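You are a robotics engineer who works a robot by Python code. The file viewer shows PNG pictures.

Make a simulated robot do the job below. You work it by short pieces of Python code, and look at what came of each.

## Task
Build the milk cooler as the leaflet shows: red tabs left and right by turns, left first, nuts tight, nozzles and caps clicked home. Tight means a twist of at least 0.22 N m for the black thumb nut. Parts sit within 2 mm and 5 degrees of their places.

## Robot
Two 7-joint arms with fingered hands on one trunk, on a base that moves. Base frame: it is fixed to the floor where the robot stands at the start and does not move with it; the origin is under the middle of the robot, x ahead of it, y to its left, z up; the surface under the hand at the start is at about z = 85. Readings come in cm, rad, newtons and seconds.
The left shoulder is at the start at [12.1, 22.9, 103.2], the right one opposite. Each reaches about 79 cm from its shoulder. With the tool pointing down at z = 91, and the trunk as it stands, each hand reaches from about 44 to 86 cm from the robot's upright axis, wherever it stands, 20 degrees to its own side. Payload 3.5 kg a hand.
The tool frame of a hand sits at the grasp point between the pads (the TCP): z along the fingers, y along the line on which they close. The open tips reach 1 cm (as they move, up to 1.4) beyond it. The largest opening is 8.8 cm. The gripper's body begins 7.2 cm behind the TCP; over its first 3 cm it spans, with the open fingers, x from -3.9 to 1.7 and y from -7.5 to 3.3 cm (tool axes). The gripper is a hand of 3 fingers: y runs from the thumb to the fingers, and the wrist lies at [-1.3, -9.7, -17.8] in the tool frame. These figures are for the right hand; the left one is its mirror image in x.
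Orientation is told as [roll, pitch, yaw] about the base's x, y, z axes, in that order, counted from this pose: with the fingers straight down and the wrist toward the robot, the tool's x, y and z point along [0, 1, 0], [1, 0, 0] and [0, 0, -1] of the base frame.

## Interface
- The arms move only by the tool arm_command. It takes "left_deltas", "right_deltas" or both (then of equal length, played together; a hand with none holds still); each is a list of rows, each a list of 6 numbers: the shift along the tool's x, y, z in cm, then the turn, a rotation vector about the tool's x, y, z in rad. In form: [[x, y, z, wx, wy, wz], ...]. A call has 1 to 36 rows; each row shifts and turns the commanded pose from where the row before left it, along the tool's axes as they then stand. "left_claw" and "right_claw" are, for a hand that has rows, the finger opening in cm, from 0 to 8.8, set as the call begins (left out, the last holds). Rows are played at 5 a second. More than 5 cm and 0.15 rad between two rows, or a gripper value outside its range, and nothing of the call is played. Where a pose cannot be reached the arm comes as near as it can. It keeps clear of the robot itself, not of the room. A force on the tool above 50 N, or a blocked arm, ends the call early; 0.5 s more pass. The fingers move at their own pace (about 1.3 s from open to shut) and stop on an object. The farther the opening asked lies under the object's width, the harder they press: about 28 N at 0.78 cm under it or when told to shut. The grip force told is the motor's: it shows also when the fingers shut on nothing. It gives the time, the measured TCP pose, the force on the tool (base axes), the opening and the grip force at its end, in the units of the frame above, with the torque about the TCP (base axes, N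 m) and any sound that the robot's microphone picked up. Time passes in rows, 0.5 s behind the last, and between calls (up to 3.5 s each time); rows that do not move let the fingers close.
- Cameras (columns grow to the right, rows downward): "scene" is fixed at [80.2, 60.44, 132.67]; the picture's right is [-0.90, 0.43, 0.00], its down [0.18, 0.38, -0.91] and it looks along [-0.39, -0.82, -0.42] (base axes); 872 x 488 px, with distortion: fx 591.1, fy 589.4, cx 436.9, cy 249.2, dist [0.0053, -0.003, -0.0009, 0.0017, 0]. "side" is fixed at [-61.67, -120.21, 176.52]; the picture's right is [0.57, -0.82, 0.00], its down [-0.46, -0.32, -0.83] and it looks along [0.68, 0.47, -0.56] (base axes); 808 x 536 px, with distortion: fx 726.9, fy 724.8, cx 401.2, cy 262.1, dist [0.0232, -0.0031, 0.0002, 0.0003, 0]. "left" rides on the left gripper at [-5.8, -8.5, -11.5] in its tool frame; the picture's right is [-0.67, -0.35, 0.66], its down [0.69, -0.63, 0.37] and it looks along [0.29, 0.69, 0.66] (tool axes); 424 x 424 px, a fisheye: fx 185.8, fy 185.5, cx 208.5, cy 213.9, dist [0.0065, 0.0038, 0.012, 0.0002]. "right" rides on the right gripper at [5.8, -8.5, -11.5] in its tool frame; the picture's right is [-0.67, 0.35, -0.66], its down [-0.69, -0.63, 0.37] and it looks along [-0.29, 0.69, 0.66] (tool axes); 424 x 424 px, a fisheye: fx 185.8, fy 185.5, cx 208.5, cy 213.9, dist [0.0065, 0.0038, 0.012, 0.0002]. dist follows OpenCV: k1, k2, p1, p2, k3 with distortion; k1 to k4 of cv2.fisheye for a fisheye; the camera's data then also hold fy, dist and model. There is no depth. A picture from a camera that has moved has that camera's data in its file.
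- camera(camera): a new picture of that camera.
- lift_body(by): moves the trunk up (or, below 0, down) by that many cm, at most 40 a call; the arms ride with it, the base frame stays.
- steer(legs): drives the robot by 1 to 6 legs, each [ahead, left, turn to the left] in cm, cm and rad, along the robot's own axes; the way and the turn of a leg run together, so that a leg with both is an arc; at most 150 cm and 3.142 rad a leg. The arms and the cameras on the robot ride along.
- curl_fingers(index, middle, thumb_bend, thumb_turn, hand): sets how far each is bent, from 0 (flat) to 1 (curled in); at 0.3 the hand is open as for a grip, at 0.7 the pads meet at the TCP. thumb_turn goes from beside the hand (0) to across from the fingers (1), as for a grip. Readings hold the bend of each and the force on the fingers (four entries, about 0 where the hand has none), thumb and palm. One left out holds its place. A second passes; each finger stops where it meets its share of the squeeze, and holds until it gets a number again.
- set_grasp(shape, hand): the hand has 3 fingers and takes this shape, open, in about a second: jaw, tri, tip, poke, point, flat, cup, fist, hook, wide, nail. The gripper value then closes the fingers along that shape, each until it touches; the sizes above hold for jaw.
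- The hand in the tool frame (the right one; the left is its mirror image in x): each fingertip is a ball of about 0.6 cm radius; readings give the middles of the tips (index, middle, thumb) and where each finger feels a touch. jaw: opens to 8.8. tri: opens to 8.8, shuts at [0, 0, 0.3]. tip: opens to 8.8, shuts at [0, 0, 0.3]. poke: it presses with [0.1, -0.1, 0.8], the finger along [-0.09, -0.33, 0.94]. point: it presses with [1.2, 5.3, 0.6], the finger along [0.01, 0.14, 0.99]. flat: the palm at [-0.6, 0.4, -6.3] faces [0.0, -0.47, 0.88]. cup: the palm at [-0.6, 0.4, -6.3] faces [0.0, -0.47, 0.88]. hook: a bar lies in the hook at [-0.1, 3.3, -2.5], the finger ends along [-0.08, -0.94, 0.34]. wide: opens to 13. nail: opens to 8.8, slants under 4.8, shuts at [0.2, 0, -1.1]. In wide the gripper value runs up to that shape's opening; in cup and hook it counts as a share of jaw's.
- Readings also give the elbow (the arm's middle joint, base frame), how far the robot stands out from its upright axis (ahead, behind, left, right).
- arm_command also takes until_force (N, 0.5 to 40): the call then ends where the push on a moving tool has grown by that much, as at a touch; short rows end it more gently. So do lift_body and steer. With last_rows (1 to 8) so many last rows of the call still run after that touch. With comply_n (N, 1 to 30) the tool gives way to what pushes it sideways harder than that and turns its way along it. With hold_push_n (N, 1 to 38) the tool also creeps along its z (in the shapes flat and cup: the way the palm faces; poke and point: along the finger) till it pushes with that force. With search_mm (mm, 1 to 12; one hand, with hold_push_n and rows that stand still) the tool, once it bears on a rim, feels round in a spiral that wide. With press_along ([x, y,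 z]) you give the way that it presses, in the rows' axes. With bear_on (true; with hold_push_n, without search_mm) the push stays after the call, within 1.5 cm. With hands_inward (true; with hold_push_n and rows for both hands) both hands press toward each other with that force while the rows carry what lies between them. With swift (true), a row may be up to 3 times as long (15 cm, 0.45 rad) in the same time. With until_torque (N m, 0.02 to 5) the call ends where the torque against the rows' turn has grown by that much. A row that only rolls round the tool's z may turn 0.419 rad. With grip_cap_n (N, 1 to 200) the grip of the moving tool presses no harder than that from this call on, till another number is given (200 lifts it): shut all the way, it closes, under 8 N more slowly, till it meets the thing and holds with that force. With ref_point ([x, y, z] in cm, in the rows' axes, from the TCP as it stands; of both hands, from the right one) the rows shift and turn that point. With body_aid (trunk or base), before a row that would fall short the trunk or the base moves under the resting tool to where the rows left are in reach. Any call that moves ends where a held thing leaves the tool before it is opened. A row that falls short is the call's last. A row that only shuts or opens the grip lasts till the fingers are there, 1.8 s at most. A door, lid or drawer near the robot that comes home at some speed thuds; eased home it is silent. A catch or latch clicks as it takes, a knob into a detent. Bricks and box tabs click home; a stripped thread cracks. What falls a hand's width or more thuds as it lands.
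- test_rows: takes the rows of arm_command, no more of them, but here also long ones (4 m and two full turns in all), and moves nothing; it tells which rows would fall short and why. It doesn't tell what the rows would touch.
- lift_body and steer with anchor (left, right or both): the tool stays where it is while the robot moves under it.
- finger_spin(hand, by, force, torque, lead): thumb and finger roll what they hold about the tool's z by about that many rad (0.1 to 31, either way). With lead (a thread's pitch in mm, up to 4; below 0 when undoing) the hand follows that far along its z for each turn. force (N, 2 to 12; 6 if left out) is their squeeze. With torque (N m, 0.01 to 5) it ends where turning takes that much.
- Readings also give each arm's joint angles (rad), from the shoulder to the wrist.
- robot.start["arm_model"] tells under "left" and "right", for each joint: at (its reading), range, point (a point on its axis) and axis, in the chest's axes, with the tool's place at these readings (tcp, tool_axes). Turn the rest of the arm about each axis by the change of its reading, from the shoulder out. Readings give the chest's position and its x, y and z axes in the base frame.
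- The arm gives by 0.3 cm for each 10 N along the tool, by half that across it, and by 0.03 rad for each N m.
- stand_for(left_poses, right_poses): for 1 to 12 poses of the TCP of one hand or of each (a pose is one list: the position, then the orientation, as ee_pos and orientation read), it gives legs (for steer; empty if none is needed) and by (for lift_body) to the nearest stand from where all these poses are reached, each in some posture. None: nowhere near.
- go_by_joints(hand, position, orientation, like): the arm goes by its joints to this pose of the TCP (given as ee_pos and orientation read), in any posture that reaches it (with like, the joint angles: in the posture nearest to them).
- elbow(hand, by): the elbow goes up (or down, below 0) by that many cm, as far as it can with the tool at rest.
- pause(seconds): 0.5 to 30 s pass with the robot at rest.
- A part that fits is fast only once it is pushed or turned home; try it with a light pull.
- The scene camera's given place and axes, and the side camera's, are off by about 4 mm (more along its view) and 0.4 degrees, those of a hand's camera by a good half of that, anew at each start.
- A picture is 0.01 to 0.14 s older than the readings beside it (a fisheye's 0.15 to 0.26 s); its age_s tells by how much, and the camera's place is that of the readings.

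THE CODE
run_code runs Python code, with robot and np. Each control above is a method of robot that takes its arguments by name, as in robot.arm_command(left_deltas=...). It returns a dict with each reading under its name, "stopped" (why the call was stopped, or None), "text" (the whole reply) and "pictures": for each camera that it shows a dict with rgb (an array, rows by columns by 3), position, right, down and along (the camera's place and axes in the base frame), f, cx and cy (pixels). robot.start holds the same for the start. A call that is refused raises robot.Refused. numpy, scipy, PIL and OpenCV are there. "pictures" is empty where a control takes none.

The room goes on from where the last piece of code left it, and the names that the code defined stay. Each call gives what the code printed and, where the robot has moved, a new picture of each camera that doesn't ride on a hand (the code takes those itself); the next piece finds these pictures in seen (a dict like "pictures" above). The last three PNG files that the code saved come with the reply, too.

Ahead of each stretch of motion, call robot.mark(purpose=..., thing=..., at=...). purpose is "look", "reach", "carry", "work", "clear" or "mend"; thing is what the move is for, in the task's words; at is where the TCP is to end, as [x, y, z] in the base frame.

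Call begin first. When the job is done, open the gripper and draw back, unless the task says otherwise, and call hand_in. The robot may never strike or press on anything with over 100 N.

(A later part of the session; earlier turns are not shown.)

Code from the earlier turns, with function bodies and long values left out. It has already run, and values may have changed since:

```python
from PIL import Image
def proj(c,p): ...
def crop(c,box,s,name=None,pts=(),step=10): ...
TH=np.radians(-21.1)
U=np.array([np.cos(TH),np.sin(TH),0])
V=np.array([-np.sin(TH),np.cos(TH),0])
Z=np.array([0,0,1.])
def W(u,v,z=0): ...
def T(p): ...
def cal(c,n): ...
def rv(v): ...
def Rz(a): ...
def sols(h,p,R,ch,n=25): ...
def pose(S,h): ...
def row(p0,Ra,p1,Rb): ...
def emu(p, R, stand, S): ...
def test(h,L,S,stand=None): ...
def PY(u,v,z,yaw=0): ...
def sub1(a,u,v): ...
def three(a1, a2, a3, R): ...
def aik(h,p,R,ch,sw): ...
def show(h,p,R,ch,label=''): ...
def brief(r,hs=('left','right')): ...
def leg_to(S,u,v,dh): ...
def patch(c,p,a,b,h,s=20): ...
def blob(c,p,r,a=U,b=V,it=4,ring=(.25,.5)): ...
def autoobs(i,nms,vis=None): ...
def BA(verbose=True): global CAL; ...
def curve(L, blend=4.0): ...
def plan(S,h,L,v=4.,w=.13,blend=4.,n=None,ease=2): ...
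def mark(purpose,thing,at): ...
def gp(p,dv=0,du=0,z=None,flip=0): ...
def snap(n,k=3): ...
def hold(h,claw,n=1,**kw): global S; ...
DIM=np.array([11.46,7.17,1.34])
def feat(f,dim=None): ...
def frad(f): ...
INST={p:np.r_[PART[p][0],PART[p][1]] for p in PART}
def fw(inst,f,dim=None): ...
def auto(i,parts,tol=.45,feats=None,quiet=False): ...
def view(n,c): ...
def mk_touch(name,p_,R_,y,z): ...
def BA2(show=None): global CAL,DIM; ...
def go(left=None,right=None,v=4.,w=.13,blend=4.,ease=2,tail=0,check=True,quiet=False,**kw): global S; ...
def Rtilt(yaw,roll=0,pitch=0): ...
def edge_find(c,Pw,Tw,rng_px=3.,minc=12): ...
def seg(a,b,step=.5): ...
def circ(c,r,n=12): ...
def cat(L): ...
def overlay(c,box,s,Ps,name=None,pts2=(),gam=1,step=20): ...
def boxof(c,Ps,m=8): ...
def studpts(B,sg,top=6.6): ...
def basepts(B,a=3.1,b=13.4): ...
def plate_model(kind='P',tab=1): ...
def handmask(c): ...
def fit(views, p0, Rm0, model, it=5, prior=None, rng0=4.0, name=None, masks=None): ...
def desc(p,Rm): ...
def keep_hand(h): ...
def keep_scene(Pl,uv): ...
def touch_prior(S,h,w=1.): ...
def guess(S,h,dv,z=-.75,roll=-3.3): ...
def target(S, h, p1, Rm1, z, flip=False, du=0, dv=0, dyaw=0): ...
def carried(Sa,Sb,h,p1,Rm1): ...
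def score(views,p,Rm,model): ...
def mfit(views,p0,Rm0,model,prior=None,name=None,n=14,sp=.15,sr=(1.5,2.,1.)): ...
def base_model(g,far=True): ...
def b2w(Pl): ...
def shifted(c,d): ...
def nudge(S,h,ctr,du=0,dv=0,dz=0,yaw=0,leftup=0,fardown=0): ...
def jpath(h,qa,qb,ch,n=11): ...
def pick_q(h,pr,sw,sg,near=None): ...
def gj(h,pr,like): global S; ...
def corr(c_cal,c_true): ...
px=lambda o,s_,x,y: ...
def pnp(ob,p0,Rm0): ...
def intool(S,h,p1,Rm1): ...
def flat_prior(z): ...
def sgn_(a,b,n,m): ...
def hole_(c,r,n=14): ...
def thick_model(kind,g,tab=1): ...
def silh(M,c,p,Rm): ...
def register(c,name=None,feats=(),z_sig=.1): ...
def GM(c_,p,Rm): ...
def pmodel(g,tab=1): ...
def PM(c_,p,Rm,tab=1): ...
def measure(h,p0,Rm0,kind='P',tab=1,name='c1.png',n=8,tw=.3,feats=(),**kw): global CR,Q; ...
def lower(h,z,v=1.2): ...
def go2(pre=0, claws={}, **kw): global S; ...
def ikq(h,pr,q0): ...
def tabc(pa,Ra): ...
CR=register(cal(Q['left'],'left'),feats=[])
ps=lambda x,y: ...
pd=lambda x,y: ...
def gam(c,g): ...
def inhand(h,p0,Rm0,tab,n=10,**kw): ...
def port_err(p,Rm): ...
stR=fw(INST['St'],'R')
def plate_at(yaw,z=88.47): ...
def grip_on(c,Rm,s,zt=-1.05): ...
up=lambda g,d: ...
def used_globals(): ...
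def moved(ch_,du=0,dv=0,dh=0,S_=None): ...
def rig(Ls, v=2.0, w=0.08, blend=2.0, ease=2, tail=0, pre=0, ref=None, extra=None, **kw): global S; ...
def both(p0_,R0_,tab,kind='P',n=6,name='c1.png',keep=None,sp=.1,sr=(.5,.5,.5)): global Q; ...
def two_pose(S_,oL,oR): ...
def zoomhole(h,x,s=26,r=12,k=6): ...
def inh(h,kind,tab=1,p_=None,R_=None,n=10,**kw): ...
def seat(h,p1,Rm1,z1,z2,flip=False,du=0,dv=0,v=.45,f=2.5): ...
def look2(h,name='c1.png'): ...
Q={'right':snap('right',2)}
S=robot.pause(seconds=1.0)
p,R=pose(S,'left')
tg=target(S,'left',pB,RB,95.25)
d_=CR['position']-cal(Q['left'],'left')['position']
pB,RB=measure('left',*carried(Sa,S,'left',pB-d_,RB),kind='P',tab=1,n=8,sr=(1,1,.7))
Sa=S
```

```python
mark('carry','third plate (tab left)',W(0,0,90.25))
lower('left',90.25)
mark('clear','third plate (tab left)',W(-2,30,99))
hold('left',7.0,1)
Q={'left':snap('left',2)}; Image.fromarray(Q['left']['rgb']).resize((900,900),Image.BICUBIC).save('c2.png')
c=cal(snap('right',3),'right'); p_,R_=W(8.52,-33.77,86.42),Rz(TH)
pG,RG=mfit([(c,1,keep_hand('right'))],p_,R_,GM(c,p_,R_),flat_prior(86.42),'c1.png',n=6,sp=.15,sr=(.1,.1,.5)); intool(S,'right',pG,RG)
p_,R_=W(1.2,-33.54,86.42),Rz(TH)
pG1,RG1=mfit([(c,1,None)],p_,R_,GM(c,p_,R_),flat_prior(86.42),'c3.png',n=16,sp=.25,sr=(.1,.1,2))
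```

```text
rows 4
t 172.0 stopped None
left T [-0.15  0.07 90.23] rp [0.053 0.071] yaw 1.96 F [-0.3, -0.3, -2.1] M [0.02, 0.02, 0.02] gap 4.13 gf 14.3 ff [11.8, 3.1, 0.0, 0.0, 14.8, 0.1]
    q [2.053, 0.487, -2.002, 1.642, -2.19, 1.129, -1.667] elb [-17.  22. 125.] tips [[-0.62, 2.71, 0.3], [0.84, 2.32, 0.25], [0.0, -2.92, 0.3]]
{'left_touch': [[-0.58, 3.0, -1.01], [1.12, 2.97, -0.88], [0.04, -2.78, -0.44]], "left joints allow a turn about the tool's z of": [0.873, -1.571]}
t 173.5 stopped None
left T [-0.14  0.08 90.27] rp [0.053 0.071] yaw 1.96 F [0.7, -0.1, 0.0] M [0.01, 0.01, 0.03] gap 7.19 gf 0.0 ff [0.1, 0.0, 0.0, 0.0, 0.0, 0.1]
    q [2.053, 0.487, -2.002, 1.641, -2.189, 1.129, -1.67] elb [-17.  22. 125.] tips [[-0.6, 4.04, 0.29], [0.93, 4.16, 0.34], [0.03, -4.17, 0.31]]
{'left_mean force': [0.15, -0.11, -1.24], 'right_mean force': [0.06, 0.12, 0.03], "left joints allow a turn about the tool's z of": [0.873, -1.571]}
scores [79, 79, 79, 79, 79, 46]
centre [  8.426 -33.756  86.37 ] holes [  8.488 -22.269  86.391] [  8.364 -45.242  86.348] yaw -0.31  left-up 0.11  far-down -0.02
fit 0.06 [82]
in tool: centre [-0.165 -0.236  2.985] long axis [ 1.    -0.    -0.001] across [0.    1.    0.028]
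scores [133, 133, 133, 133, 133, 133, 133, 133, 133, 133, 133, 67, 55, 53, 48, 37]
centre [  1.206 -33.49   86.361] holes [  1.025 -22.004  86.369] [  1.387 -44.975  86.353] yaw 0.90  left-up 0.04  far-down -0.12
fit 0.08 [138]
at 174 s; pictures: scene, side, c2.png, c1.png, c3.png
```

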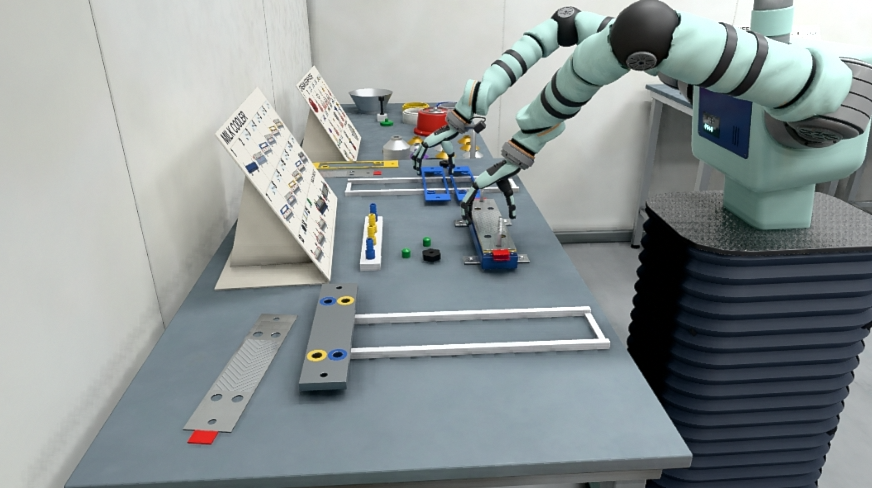

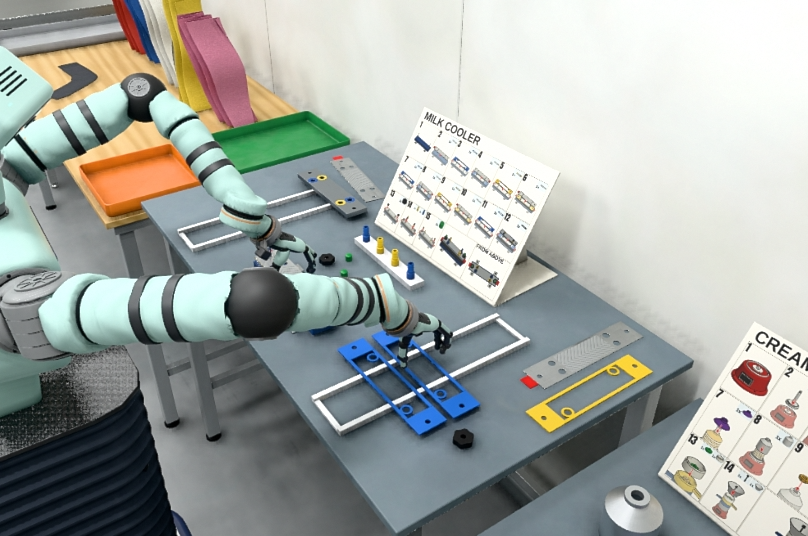

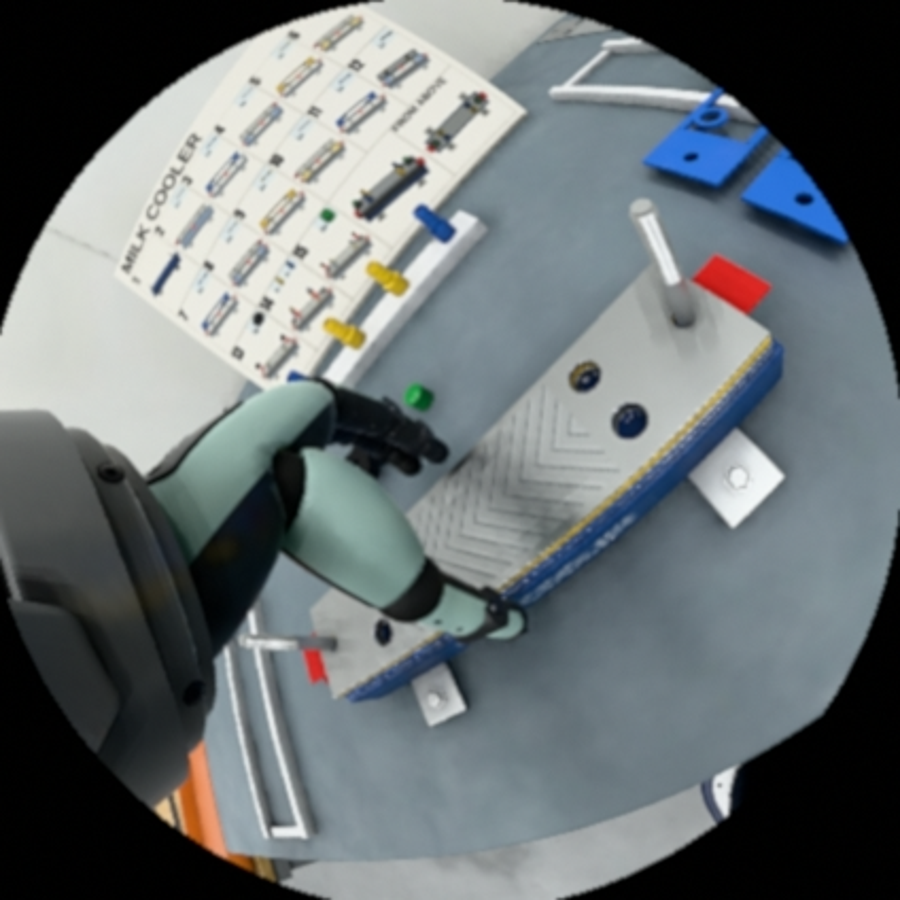

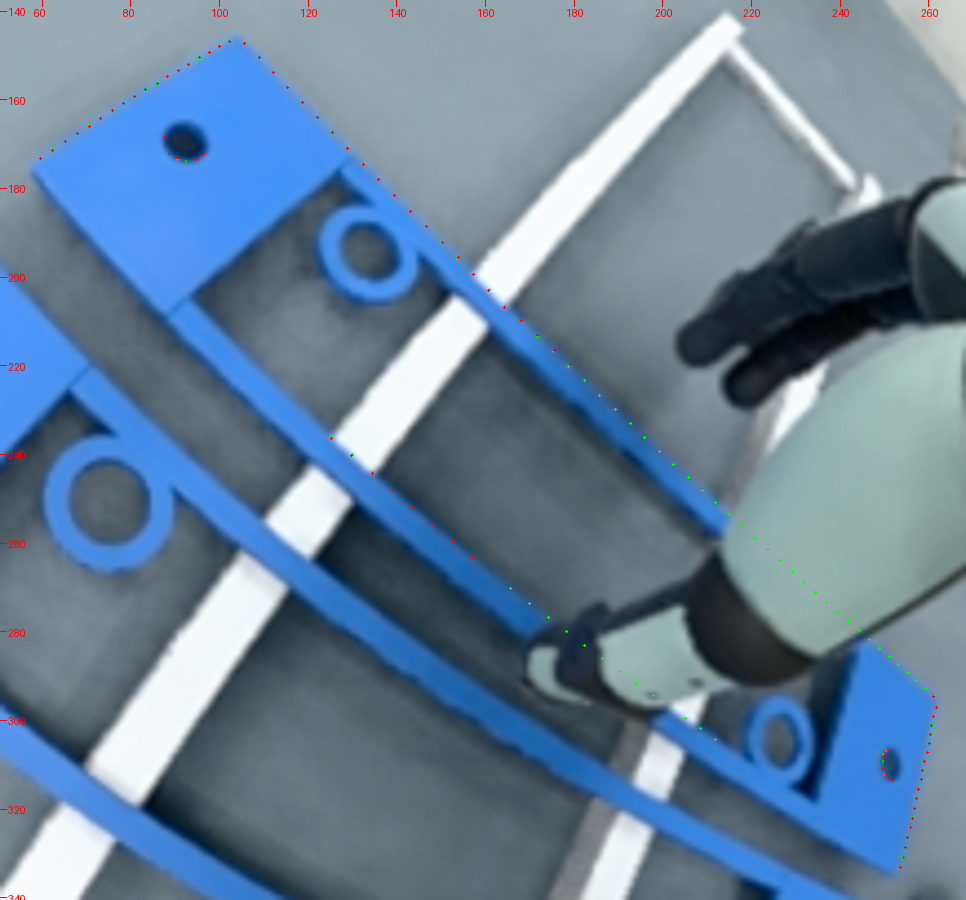

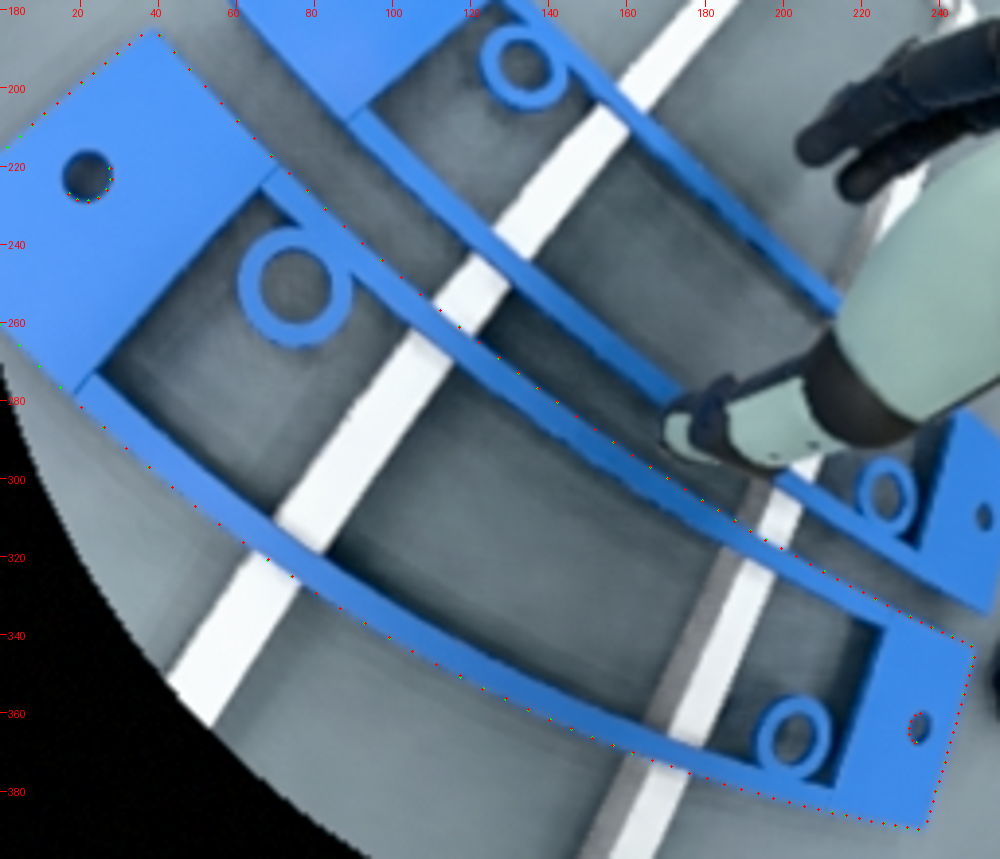

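```python
p,R=pose(S,'right'); pl,Rl=pose(S,'left')
gG=(W(8.85,-33.68,86.12),R)
mark('reach','blue gasket',gG[0])
go(left=[(pl+7*Z+1*V,Rl),PY(-2,18,99.5),PY(-3,31,100)],right=[up(gG,1.8),gG],v=4.,blend=3,tail=1,until_force=5)
if not S['stopped']:
    hold('right',4.2,3,grip_cap_n=5)
    pG,RG=inh('right','G',n=12,sr=(2,2,1.5))
```

```text
rows 12
t 189.3 stopped None
left T [ -2.97  30.82 100.13] rp [ 0.001 -0.006] yaw 0.02 F [-0.1, 0.4, 0.3] M [0.02, -0.01, 0.01] gap 7.14 gf 0.0 ff [0.0, 0.0, 0.0, 0.0, 0.1, 0.0]
    q [2.197, 1.581, -2.164, 2.098, -2.176, 0.913, -2.262] elb [-35.  49. 128.] tips [[-0.6, 4.04, 0.29], [0.95, 4.14, 0.42], [0.03, -4.17, 0.31]]
right T [  8.97 -33.69  86.17] rp [ 0.001 -0.028] yaw -0.33 F [-0.1, 0.6, 0.4] M [0.03, -0.01, -0.01] gap 6.39 gf 0.1 ff [0.0, 0.1, 0.0, 0.1, 0.0, 0.0]
    q [1.682, 1.182, -2.005, 1.482, 1.26, -0.518, 1.237] elb [-24. -44. 120.] tips [[0.54, 3.83, 0.27], [-1.0, 3.78, 0.28], [0.01, -3.88, 0.2]]
{"left joints allow a turn about the tool's z of": [0.349, -5.585], "right joints allow a turn about the tool's z of": [1.92, 0.0]}
t 190.4 stopped None
right T [  8.97 -33.69  86.16] rp [ 0.001 -0.028] yaw -0.33 F [0.0, 0.6, -0.3] M [-0.03, 0.0, 0.01] gap 5.04 gf 5.1 ff [3.5, 0.7, 0.1, 0.1, 4.4, 0.0]
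    q [1.682, 1.182, -2.005, 1.482, 1.26, -0.518, 1.237] elb [-24. -44. 120.] tips [[0.42, 3.2, 0.31], [-0.94, 3.09, 0.27], [-0.05, -3.04, 0.25]]
{'left_mean force': [-0.01, -0.06, 0.23], 'right_mean force': [0.03, -0.02, -0.02], 'right_touch': [[0.44, 3.02, -0.26], [-0.94, 2.99, -0.26], [-0.04, -2.87, -0.31]], "right joints allow a turn about the tool's z of": [1.92, 0.0]}
scores [78, 78, 78, 52, 52, 52, 52, 52, 49, 45, 43, 32]
centre [  8.87  -33.85   86.736] holes [  8.718 -22.369  86.398] [  9.022 -45.331  87.074] yaw 0.76  left-up -1.68  far-down -0.57
fit 0.07 [82]
in tool: centre [-0.16  -0.082 -0.579] long axis [ 0.999 -0.02   0.03 ] across [0.019 1.    0.018]
at 190 s; pictures: scene, side, c1.png
```

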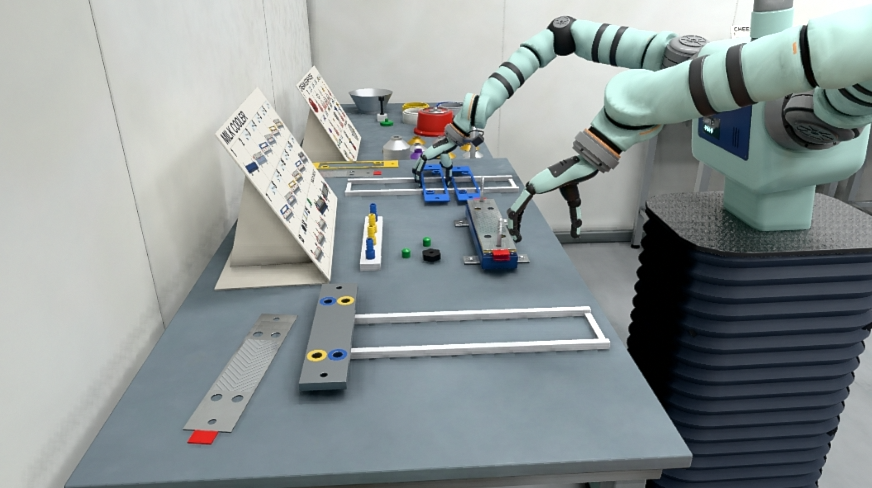

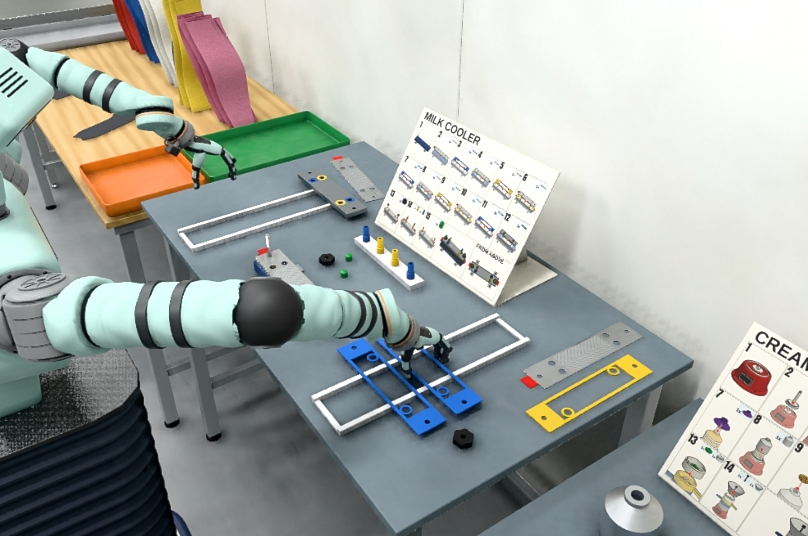

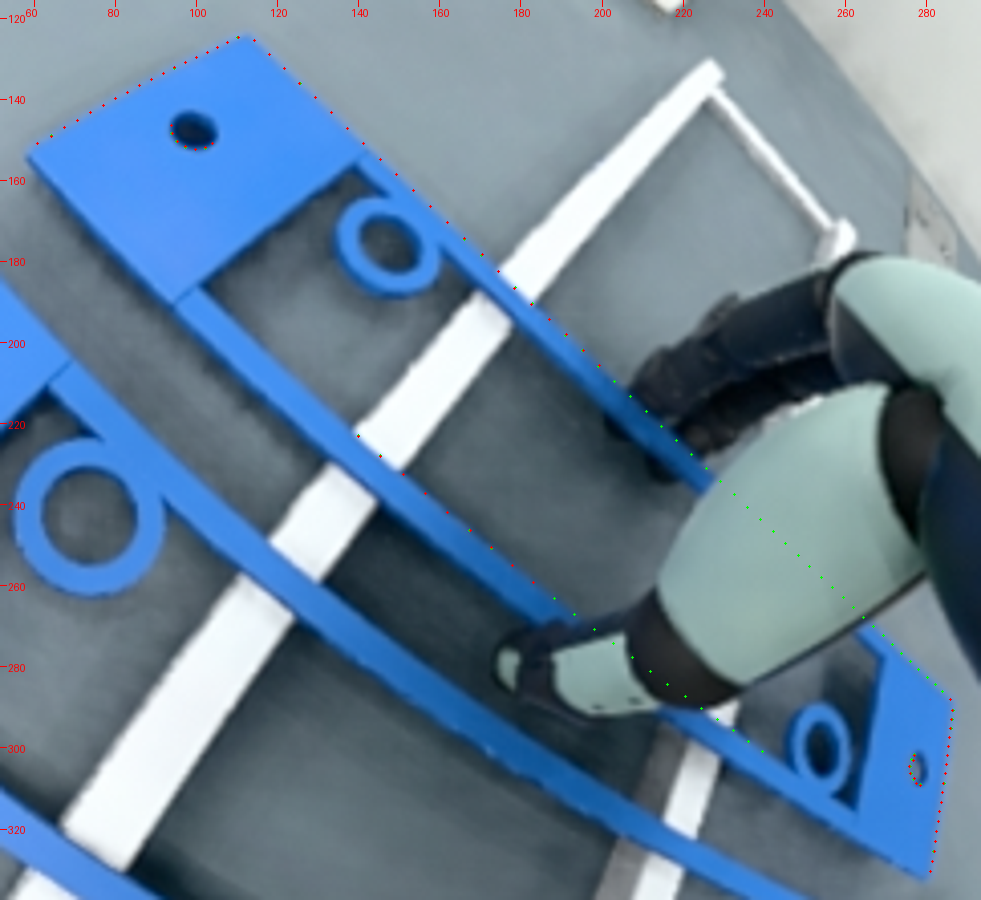

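```python
mark('carry','blue gasket',W(0,0,95.5))
go(right=[up(pose(S,'right'),4.5)],v=1.2,ease=2,tail=2,right_claw=3.7)
pG,RG=inh('right','G',n=20,sr=(5,2,2))
```

```text
rows 6
t 192.2 stopped None
right T [  8.79 -33.63  90.56] rp [ 0.001 -0.028] yaw -0.33 F [0.8, 0.2, -0.7] M [-0.02, -0.01, 0.03] gap 5.02 gf 4.7 ff [3.7, 0.3, 0.0, 0.0, 4.3, 0.1]
    q [1.782, 1.229, -2.026, 1.524, 1.407, -0.574, 1.143] elb [-25. -44. 123.] tips [[0.42, 3.2, 0.31], [-0.94, 2.97, 0.26], [-0.05, -3.04, 0.25]]
{'left_mean force': [-0.06, -0.21, -0.11], 'right_mean force': [-0.18, 0.07, -0.21], 'right_touch': [[0.49, 3.0, -0.37], [-0.83, 3.0, -0.42], [-0.02, -2.8, -0.41]], "right joints allow a turn about the tool's z of": [2.094, 0.0]}
scores [75, 75, 75, 75, 52, 51, 51, 51, 50, 49, 38, 37, 36, 36, 36, 34, 34, 33, 28, 16]
centre [  8.959 -33.792  91.288] holes [  8.957 -22.343  90.352] [  8.961 -45.241  92.224] yaw 0.01  left-up -4.67  far-down -1.41
fit 0.05 [79]
in tool: centre [-0.158  0.194 -0.723] long axis [ 0.997 -0.008  0.082] across [0.008 1.    0.003]
at 192 s; pictures: scene, side, c1.png
```

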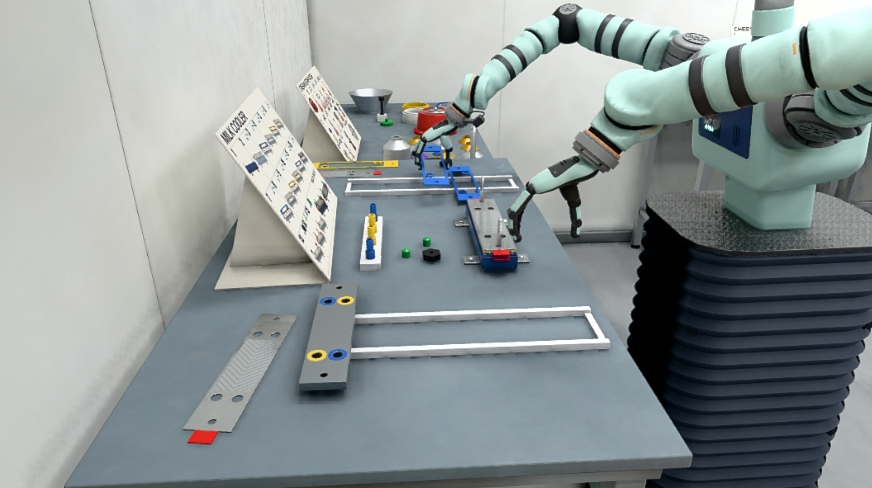

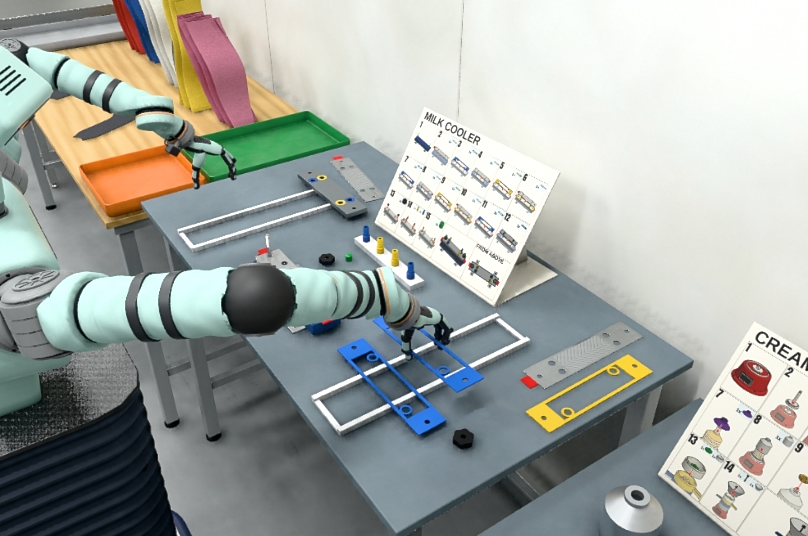

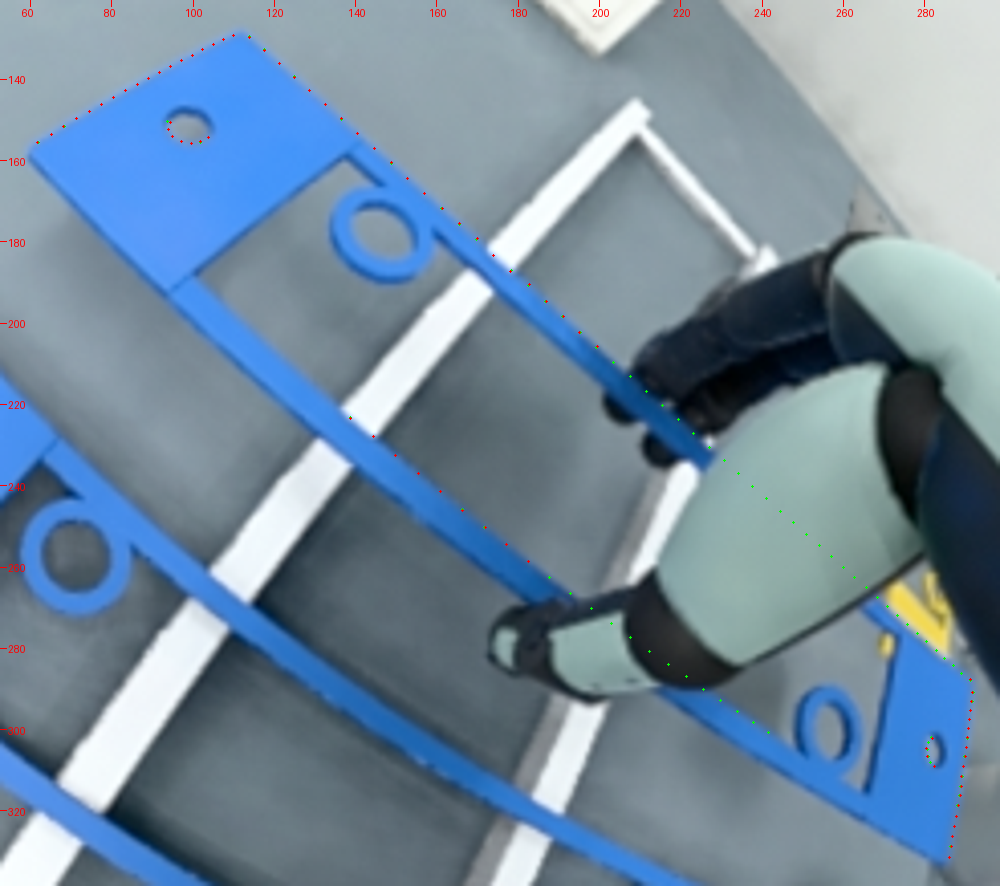

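```python
Sa=S; tg=target(S,'right',pG,RG,95.9); print(T(tg[0])); p,R=pose(S,'right')
mark('carry','blue gasket',tg[0])
go(right=[(p+6.5*Z-1*U+2*V,tg[1]),up(tg,1.8),tg],v=3.,blend=3,ease=3,tail=3)
pG,RG=measure('right',*carried(Sa,S,'right',pG,RG),kind='G',n=16,sr=(3,2,1.5)); intool(S,'right',pG,RG)
```

```text
[-0.142  0.13  95.192]
rows 17
t 197.1 stopped None
right T [-0.19  0.05 95.32] rp [0.083 0.   ] yaw -0.39 F [0.0, -0.7, -0.5] M [-0.01, -0.02, 0.0] gap 4.95 gf 5.4 ff [3.8, 0.2, 0.0, 0.0, 4.1, 0.0]
    q [2.082, 0.632, -1.925, 1.777, 1.447, -1.098, 2.152] elb [-18. -26. 128.] tips [[0.67, 3.19, 0.42], [-0.94, 2.97, 0.26], [0.06, -3.01, 0.25]]
{'left_mean force': [-0.2, -0.14, -0.1], 'right_mean force': [0.01, 0.02, -0.32], 'right_touch': [[0.63, 3.04, -0.43], None, [0.13, -2.78, -0.38]], "right joints allow a turn about the tool's z of": [1.396, -0.698]}
camera shift u,v,z 0.034 0.053 0.019 rot mrad [ 0.8 -0.3  0.3] 48 0
scores [75, 75, 75, 75, 75, 75, 75, 75, 75, 49, 48, 47, 41, 28, 28, 14]
centre [-0.13   0.009 96.032] holes [-0.252 11.493 95.802] [ -0.009 -11.475  96.262] yaw 0.61  left-up -1.15  far-down -0.22
fit 0.07 [82]
hole errors [array([-0.32,  0.1 ]), array([-0.04,  0.1 ])]
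in tool: centre [ 0.014  0.062 -0.713] long axis [ 0.995 -0.017  0.103] across [ 0.018  1.    -0.002]
at 197 s; pictures: scene, side, c1.png
```

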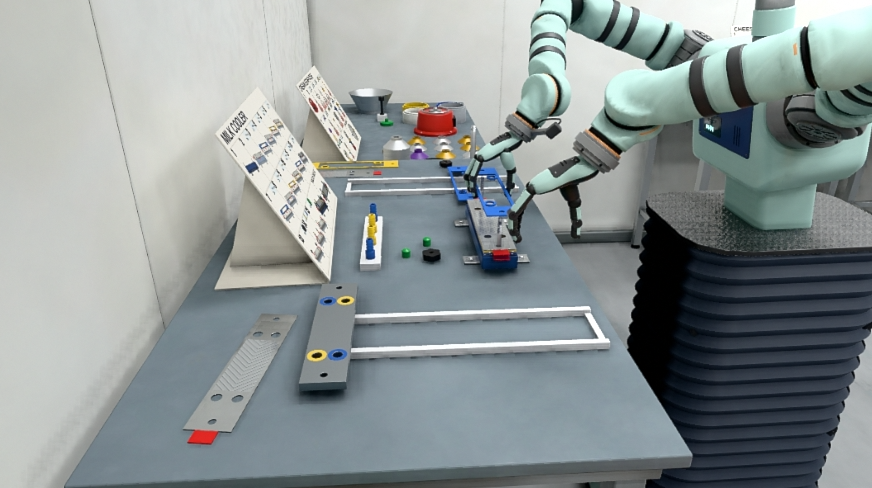

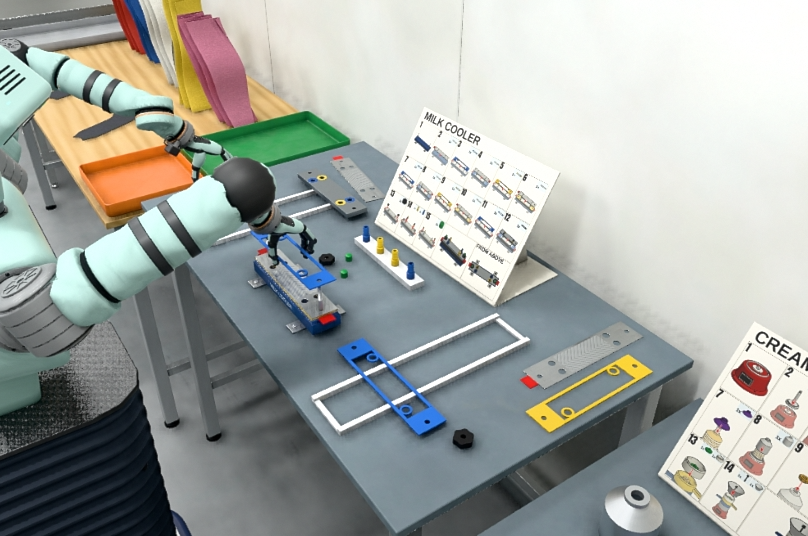

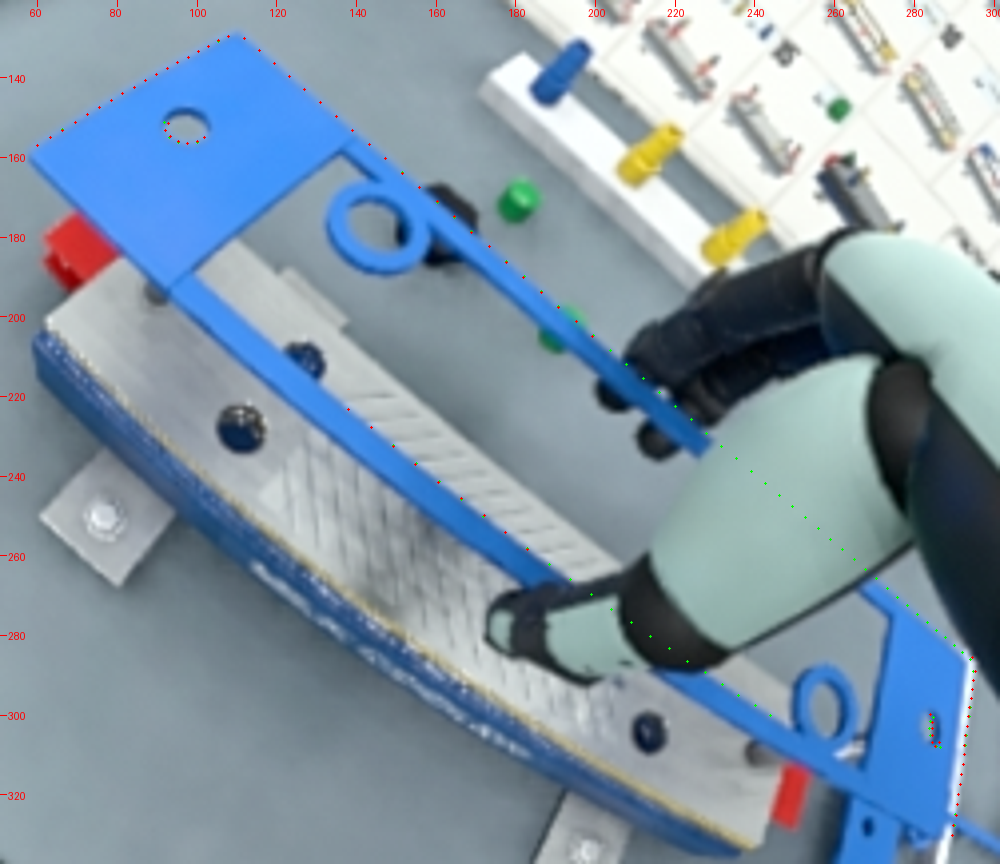

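```python
Sa=S; seat('right',pG,RG,95.35,93.9,v=.4); look2('right')
```

```text
rows 7
t 198.8 stopped None
right T [-0.05 -0.09 93.09] rp [0.1   0.003] yaw -0.79 F [-0.1, 0.2, 0.2] M [-0.02, 0.01, -0.02] gap 4.98 gf 4.8 ff [3.6, 0.1, 0.0, 0.1, 3.9, 0.1]
    q [2.032, 0.62, -1.932, 1.768, 1.381, -1.084, 2.197] elb [-18. -26. 126.] tips [[0.67, 3.19, 0.42], [-0.94, 2.97, 0.26], [0.06, -3.01, 0.25]]
{'right_touch': [[0.55, 3.01, -0.36], None, [0.12, -2.85, -0.42]], "right joints allow a turn about the tool's z of": [1.396, -0.698]}
at 199 s; pictures: scene, side, c1.png
```

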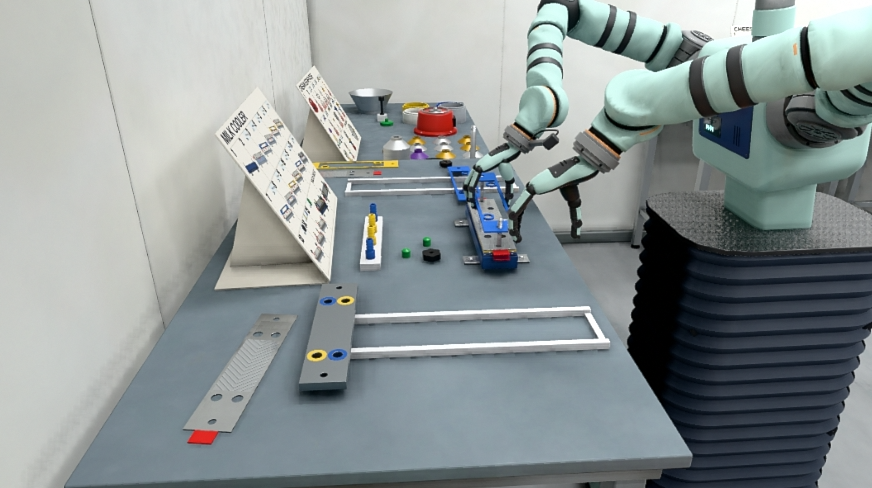

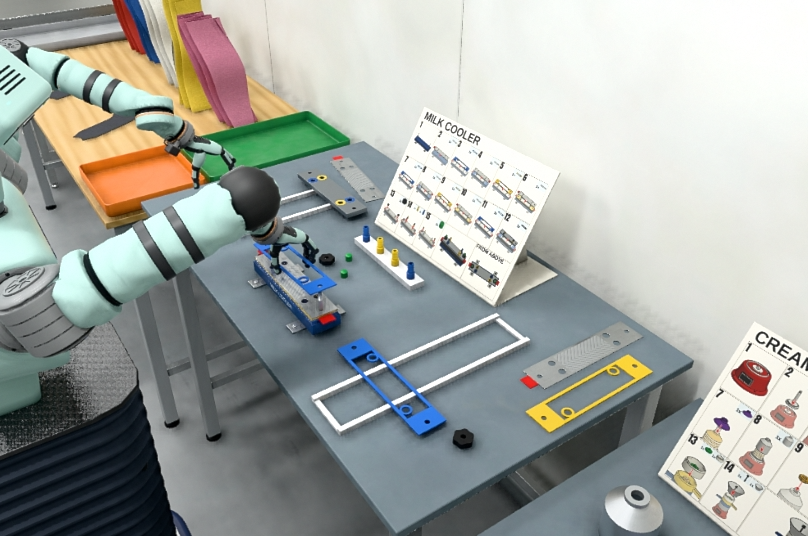

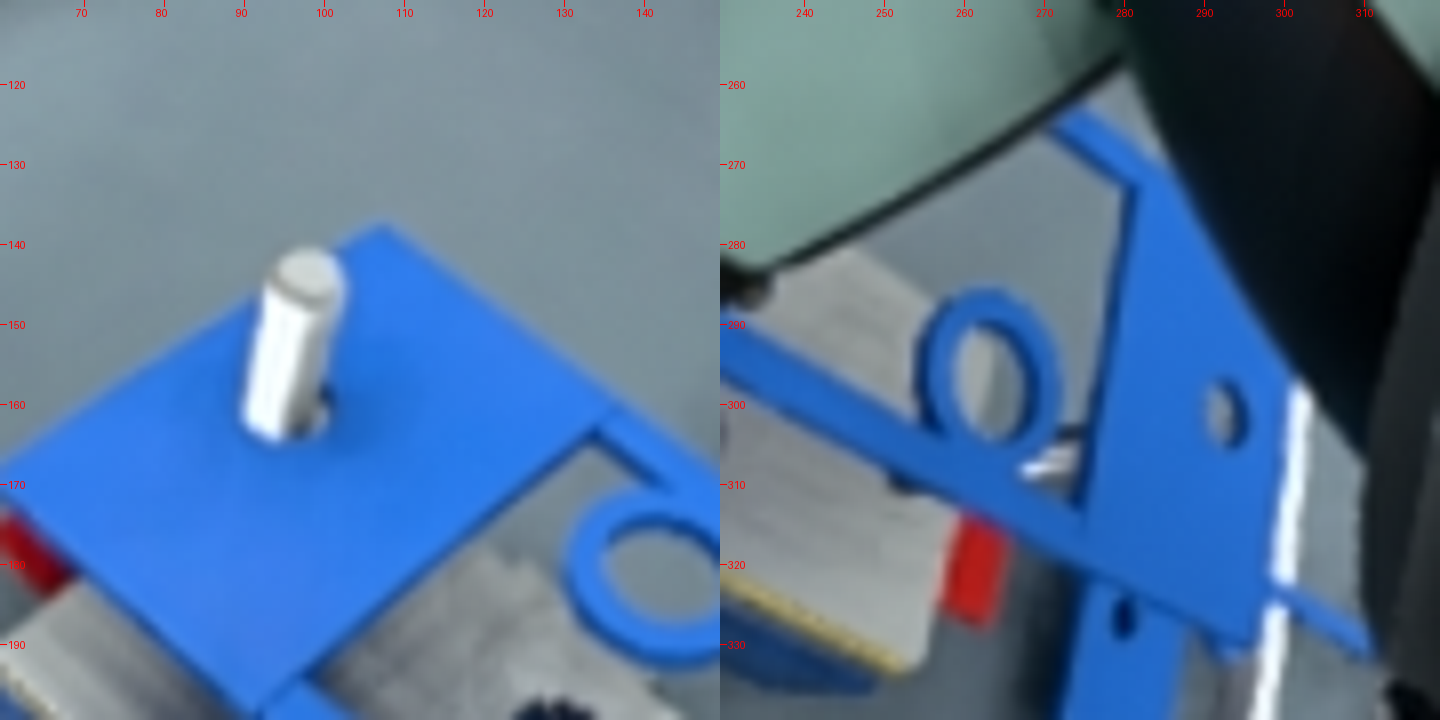

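```python
p_=np.r_[INST['St'][:2],93.85]; R_=Rz(INST['St'][3])@rv([np.radians(-5),0,0])
pG,RG=measure('right',p_,R_,kind='G',n=16,sr=(2,2,1.)); intool(S,'right',pG,RG)
x=pG-DIM[0]*RG[:,1]; uv=proj(CR,x); box=(int(uv[0])-12,int(uv[1])-12,int(uv[0])+13,int(uv[1])+13)
c6=dict(CR); c6['rgb']=snap('right',8)['rgb']
crop(c6,box,32,'c2.png',pts=[stR+.3*(np.cos(t)*U+np.sin(t)*V) for t in np.linspace(0,6.28,8,endpoint=False)],step=5)
```

```text
camera shift u,v,z 0.078 -0.074 -0.153 rot mrad [ 0.9 -0.5 -1. ] 48 0
scores [67, 67, 67, 67, 67, 67, 67, 67, 67, 67, 67, 67, 67, 67, 65, 47]
centre [ 0.108 -0.123 93.762] holes [ 0.08  11.314 92.69 ] [  0.136 -11.559  94.835] yaw 0.14  left-up -5.36  far-down -0.89
fit 0.12 [73]
hole errors [array([ 0.01, -0.08]), array([0.11, 0.02])]
in tool: centre [ 0.041  0.156 -0.672] long axis [ 0.981 -0.016  0.192] across [ 0.019  1.    -0.017]
at 199 s; pictures: c1.png, c2.png
```

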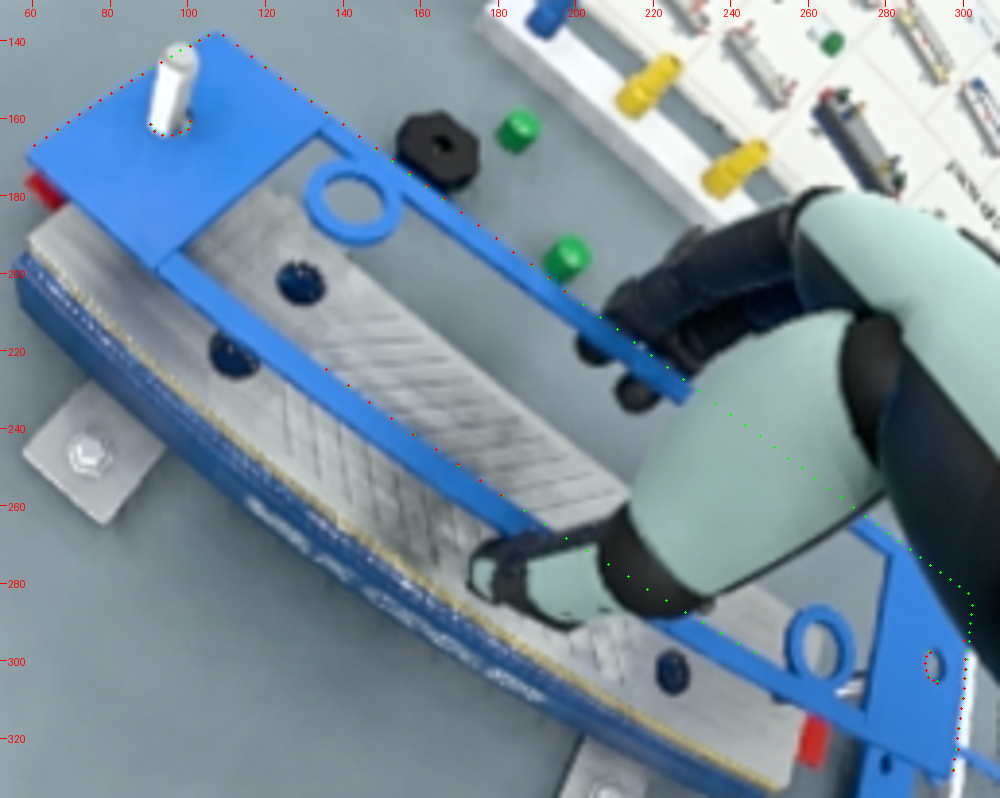

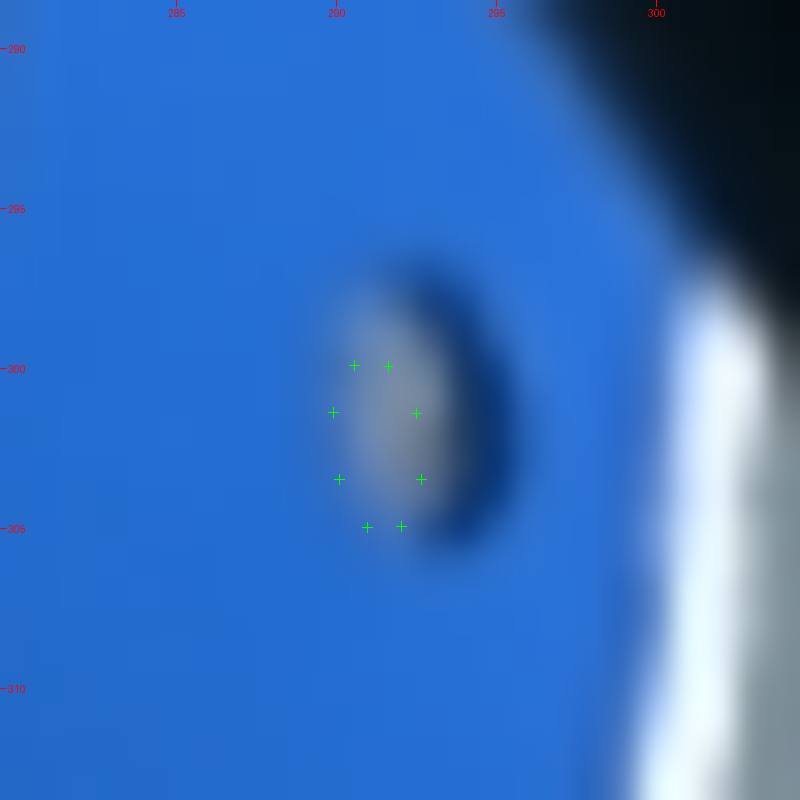

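```python
d_=CR['position']-cal(Q['right'],'right')['position']; c_=pG-d_
a=nudge(S,'right',c_,du=-.055,yaw=-.3,dz=.15,leftup=.8); b=nudge(S,'right',c_,du=-.06,yaw=-.3,dz=-.3,leftup=4.5)
mark('mend','blue gasket',b[0])
go(right=[a,b],v=.2,w=.014,blend=.05,ease=1,tail=2); look2('right')
```

```text
rows 7
t 200.7 stopped None
right T [-0.04  0.02 92.68] rp [0.18  0.004] yaw -1.3 F [0.2, 0.8, 0.2] M [0.02, 0.01, 0.04] gap 4.68 gf 4.9 ff [3.9, 0.1, 0.0, 0.0, 4.1, 0.0]
    q [2.009, 0.649, -1.934, 1.792, 1.297, -1.016, 2.253] elb [-18. -28. 126.] tips [[0.52, 3.07, 0.25], [-0.91, 2.94, 0.25], [0.12, -2.98, 0.2]]
{'left_mean force': [0.12, 0.06, -0.17], 'right_mean force': [0.06, -0.25, -0.21], 'right_touch': [[0.54, 2.98, -0.53], None, [0.07, -2.69, -0.48]], "right joints allow a turn about the tool's z of": [1.571, -0.873]}
at 201 s; pictures: scene, side, c1.png
```

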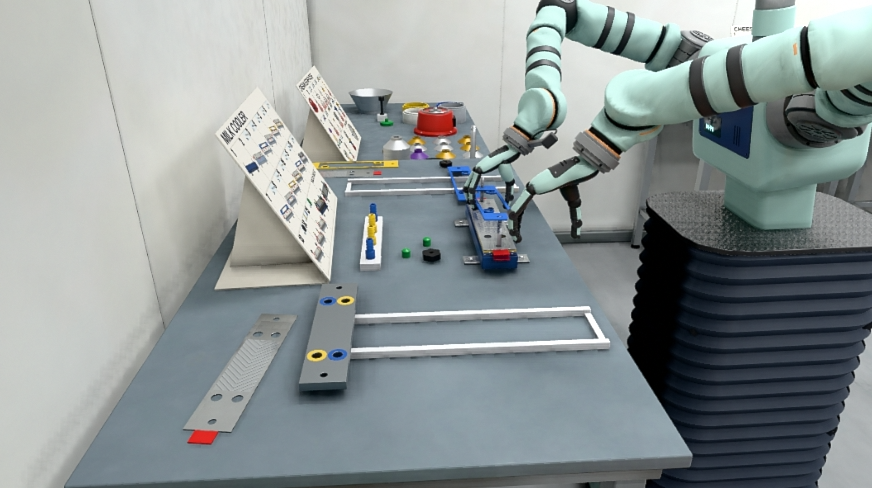

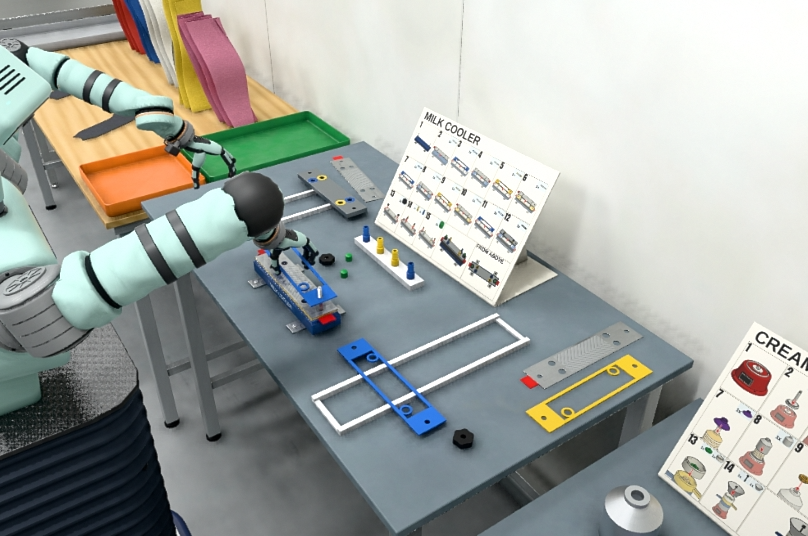

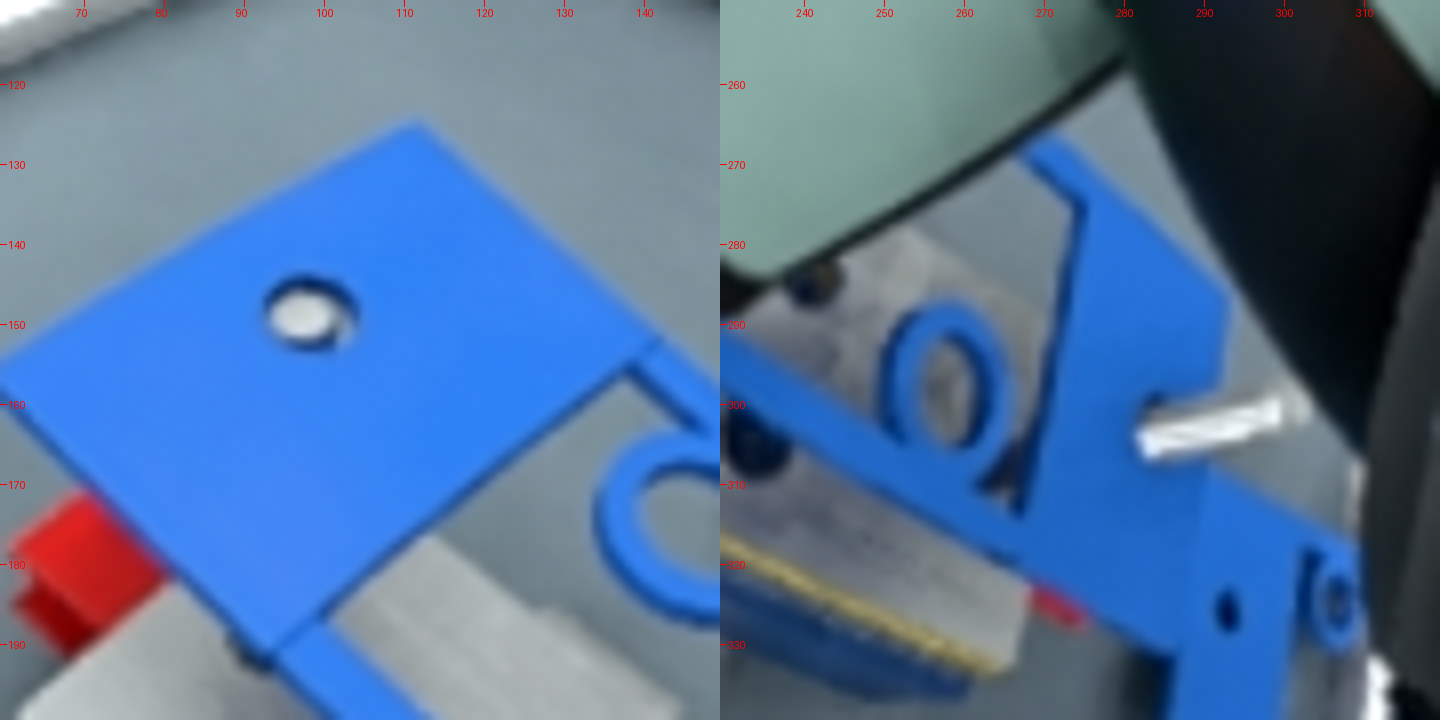

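```python
p,R=pose(S,'right'); c_=p+R@np.array([0,.1,-.75])
b=nudge(S,'right',c_,dz=-.9,leftup=-5.2)
go(right=[b],v=.25,w=.02,ease=1,tail=2); look2('right')
```

```text
rows 6
t 202.4 stopped None
right T [-0.18  0.03 91.83] rp [0.091 0.005] yaw -1.3 F [-0.3, 0.0, -0.8] M [-0.01, 0.0, 0.0] gap 4.65 gf 4.9 ff [3.9, 0.0, 0.0, 0.1, 4.0, 0.0]
    q [2.026, 0.59, -1.958, 1.754, 1.367, -1.073, 2.224] elb [-18. -25. 126.] tips [[0.57, 3.08, 0.4], [-0.91, 2.94, 0.25], [0.12, -2.98, 0.2]]
{'left_mean force': [-0.26, 0.04, 0.18], 'right_mean force': [-0.61, -0.34, 0.11], 'right_touch': [[0.7, 3.02, -0.64], None, [0.12, -2.74, -0.49]], "right joints allow a turn about the tool's z of": [1.396, -0.698]}
at 202 s; pictures: scene, side, c1.png
```

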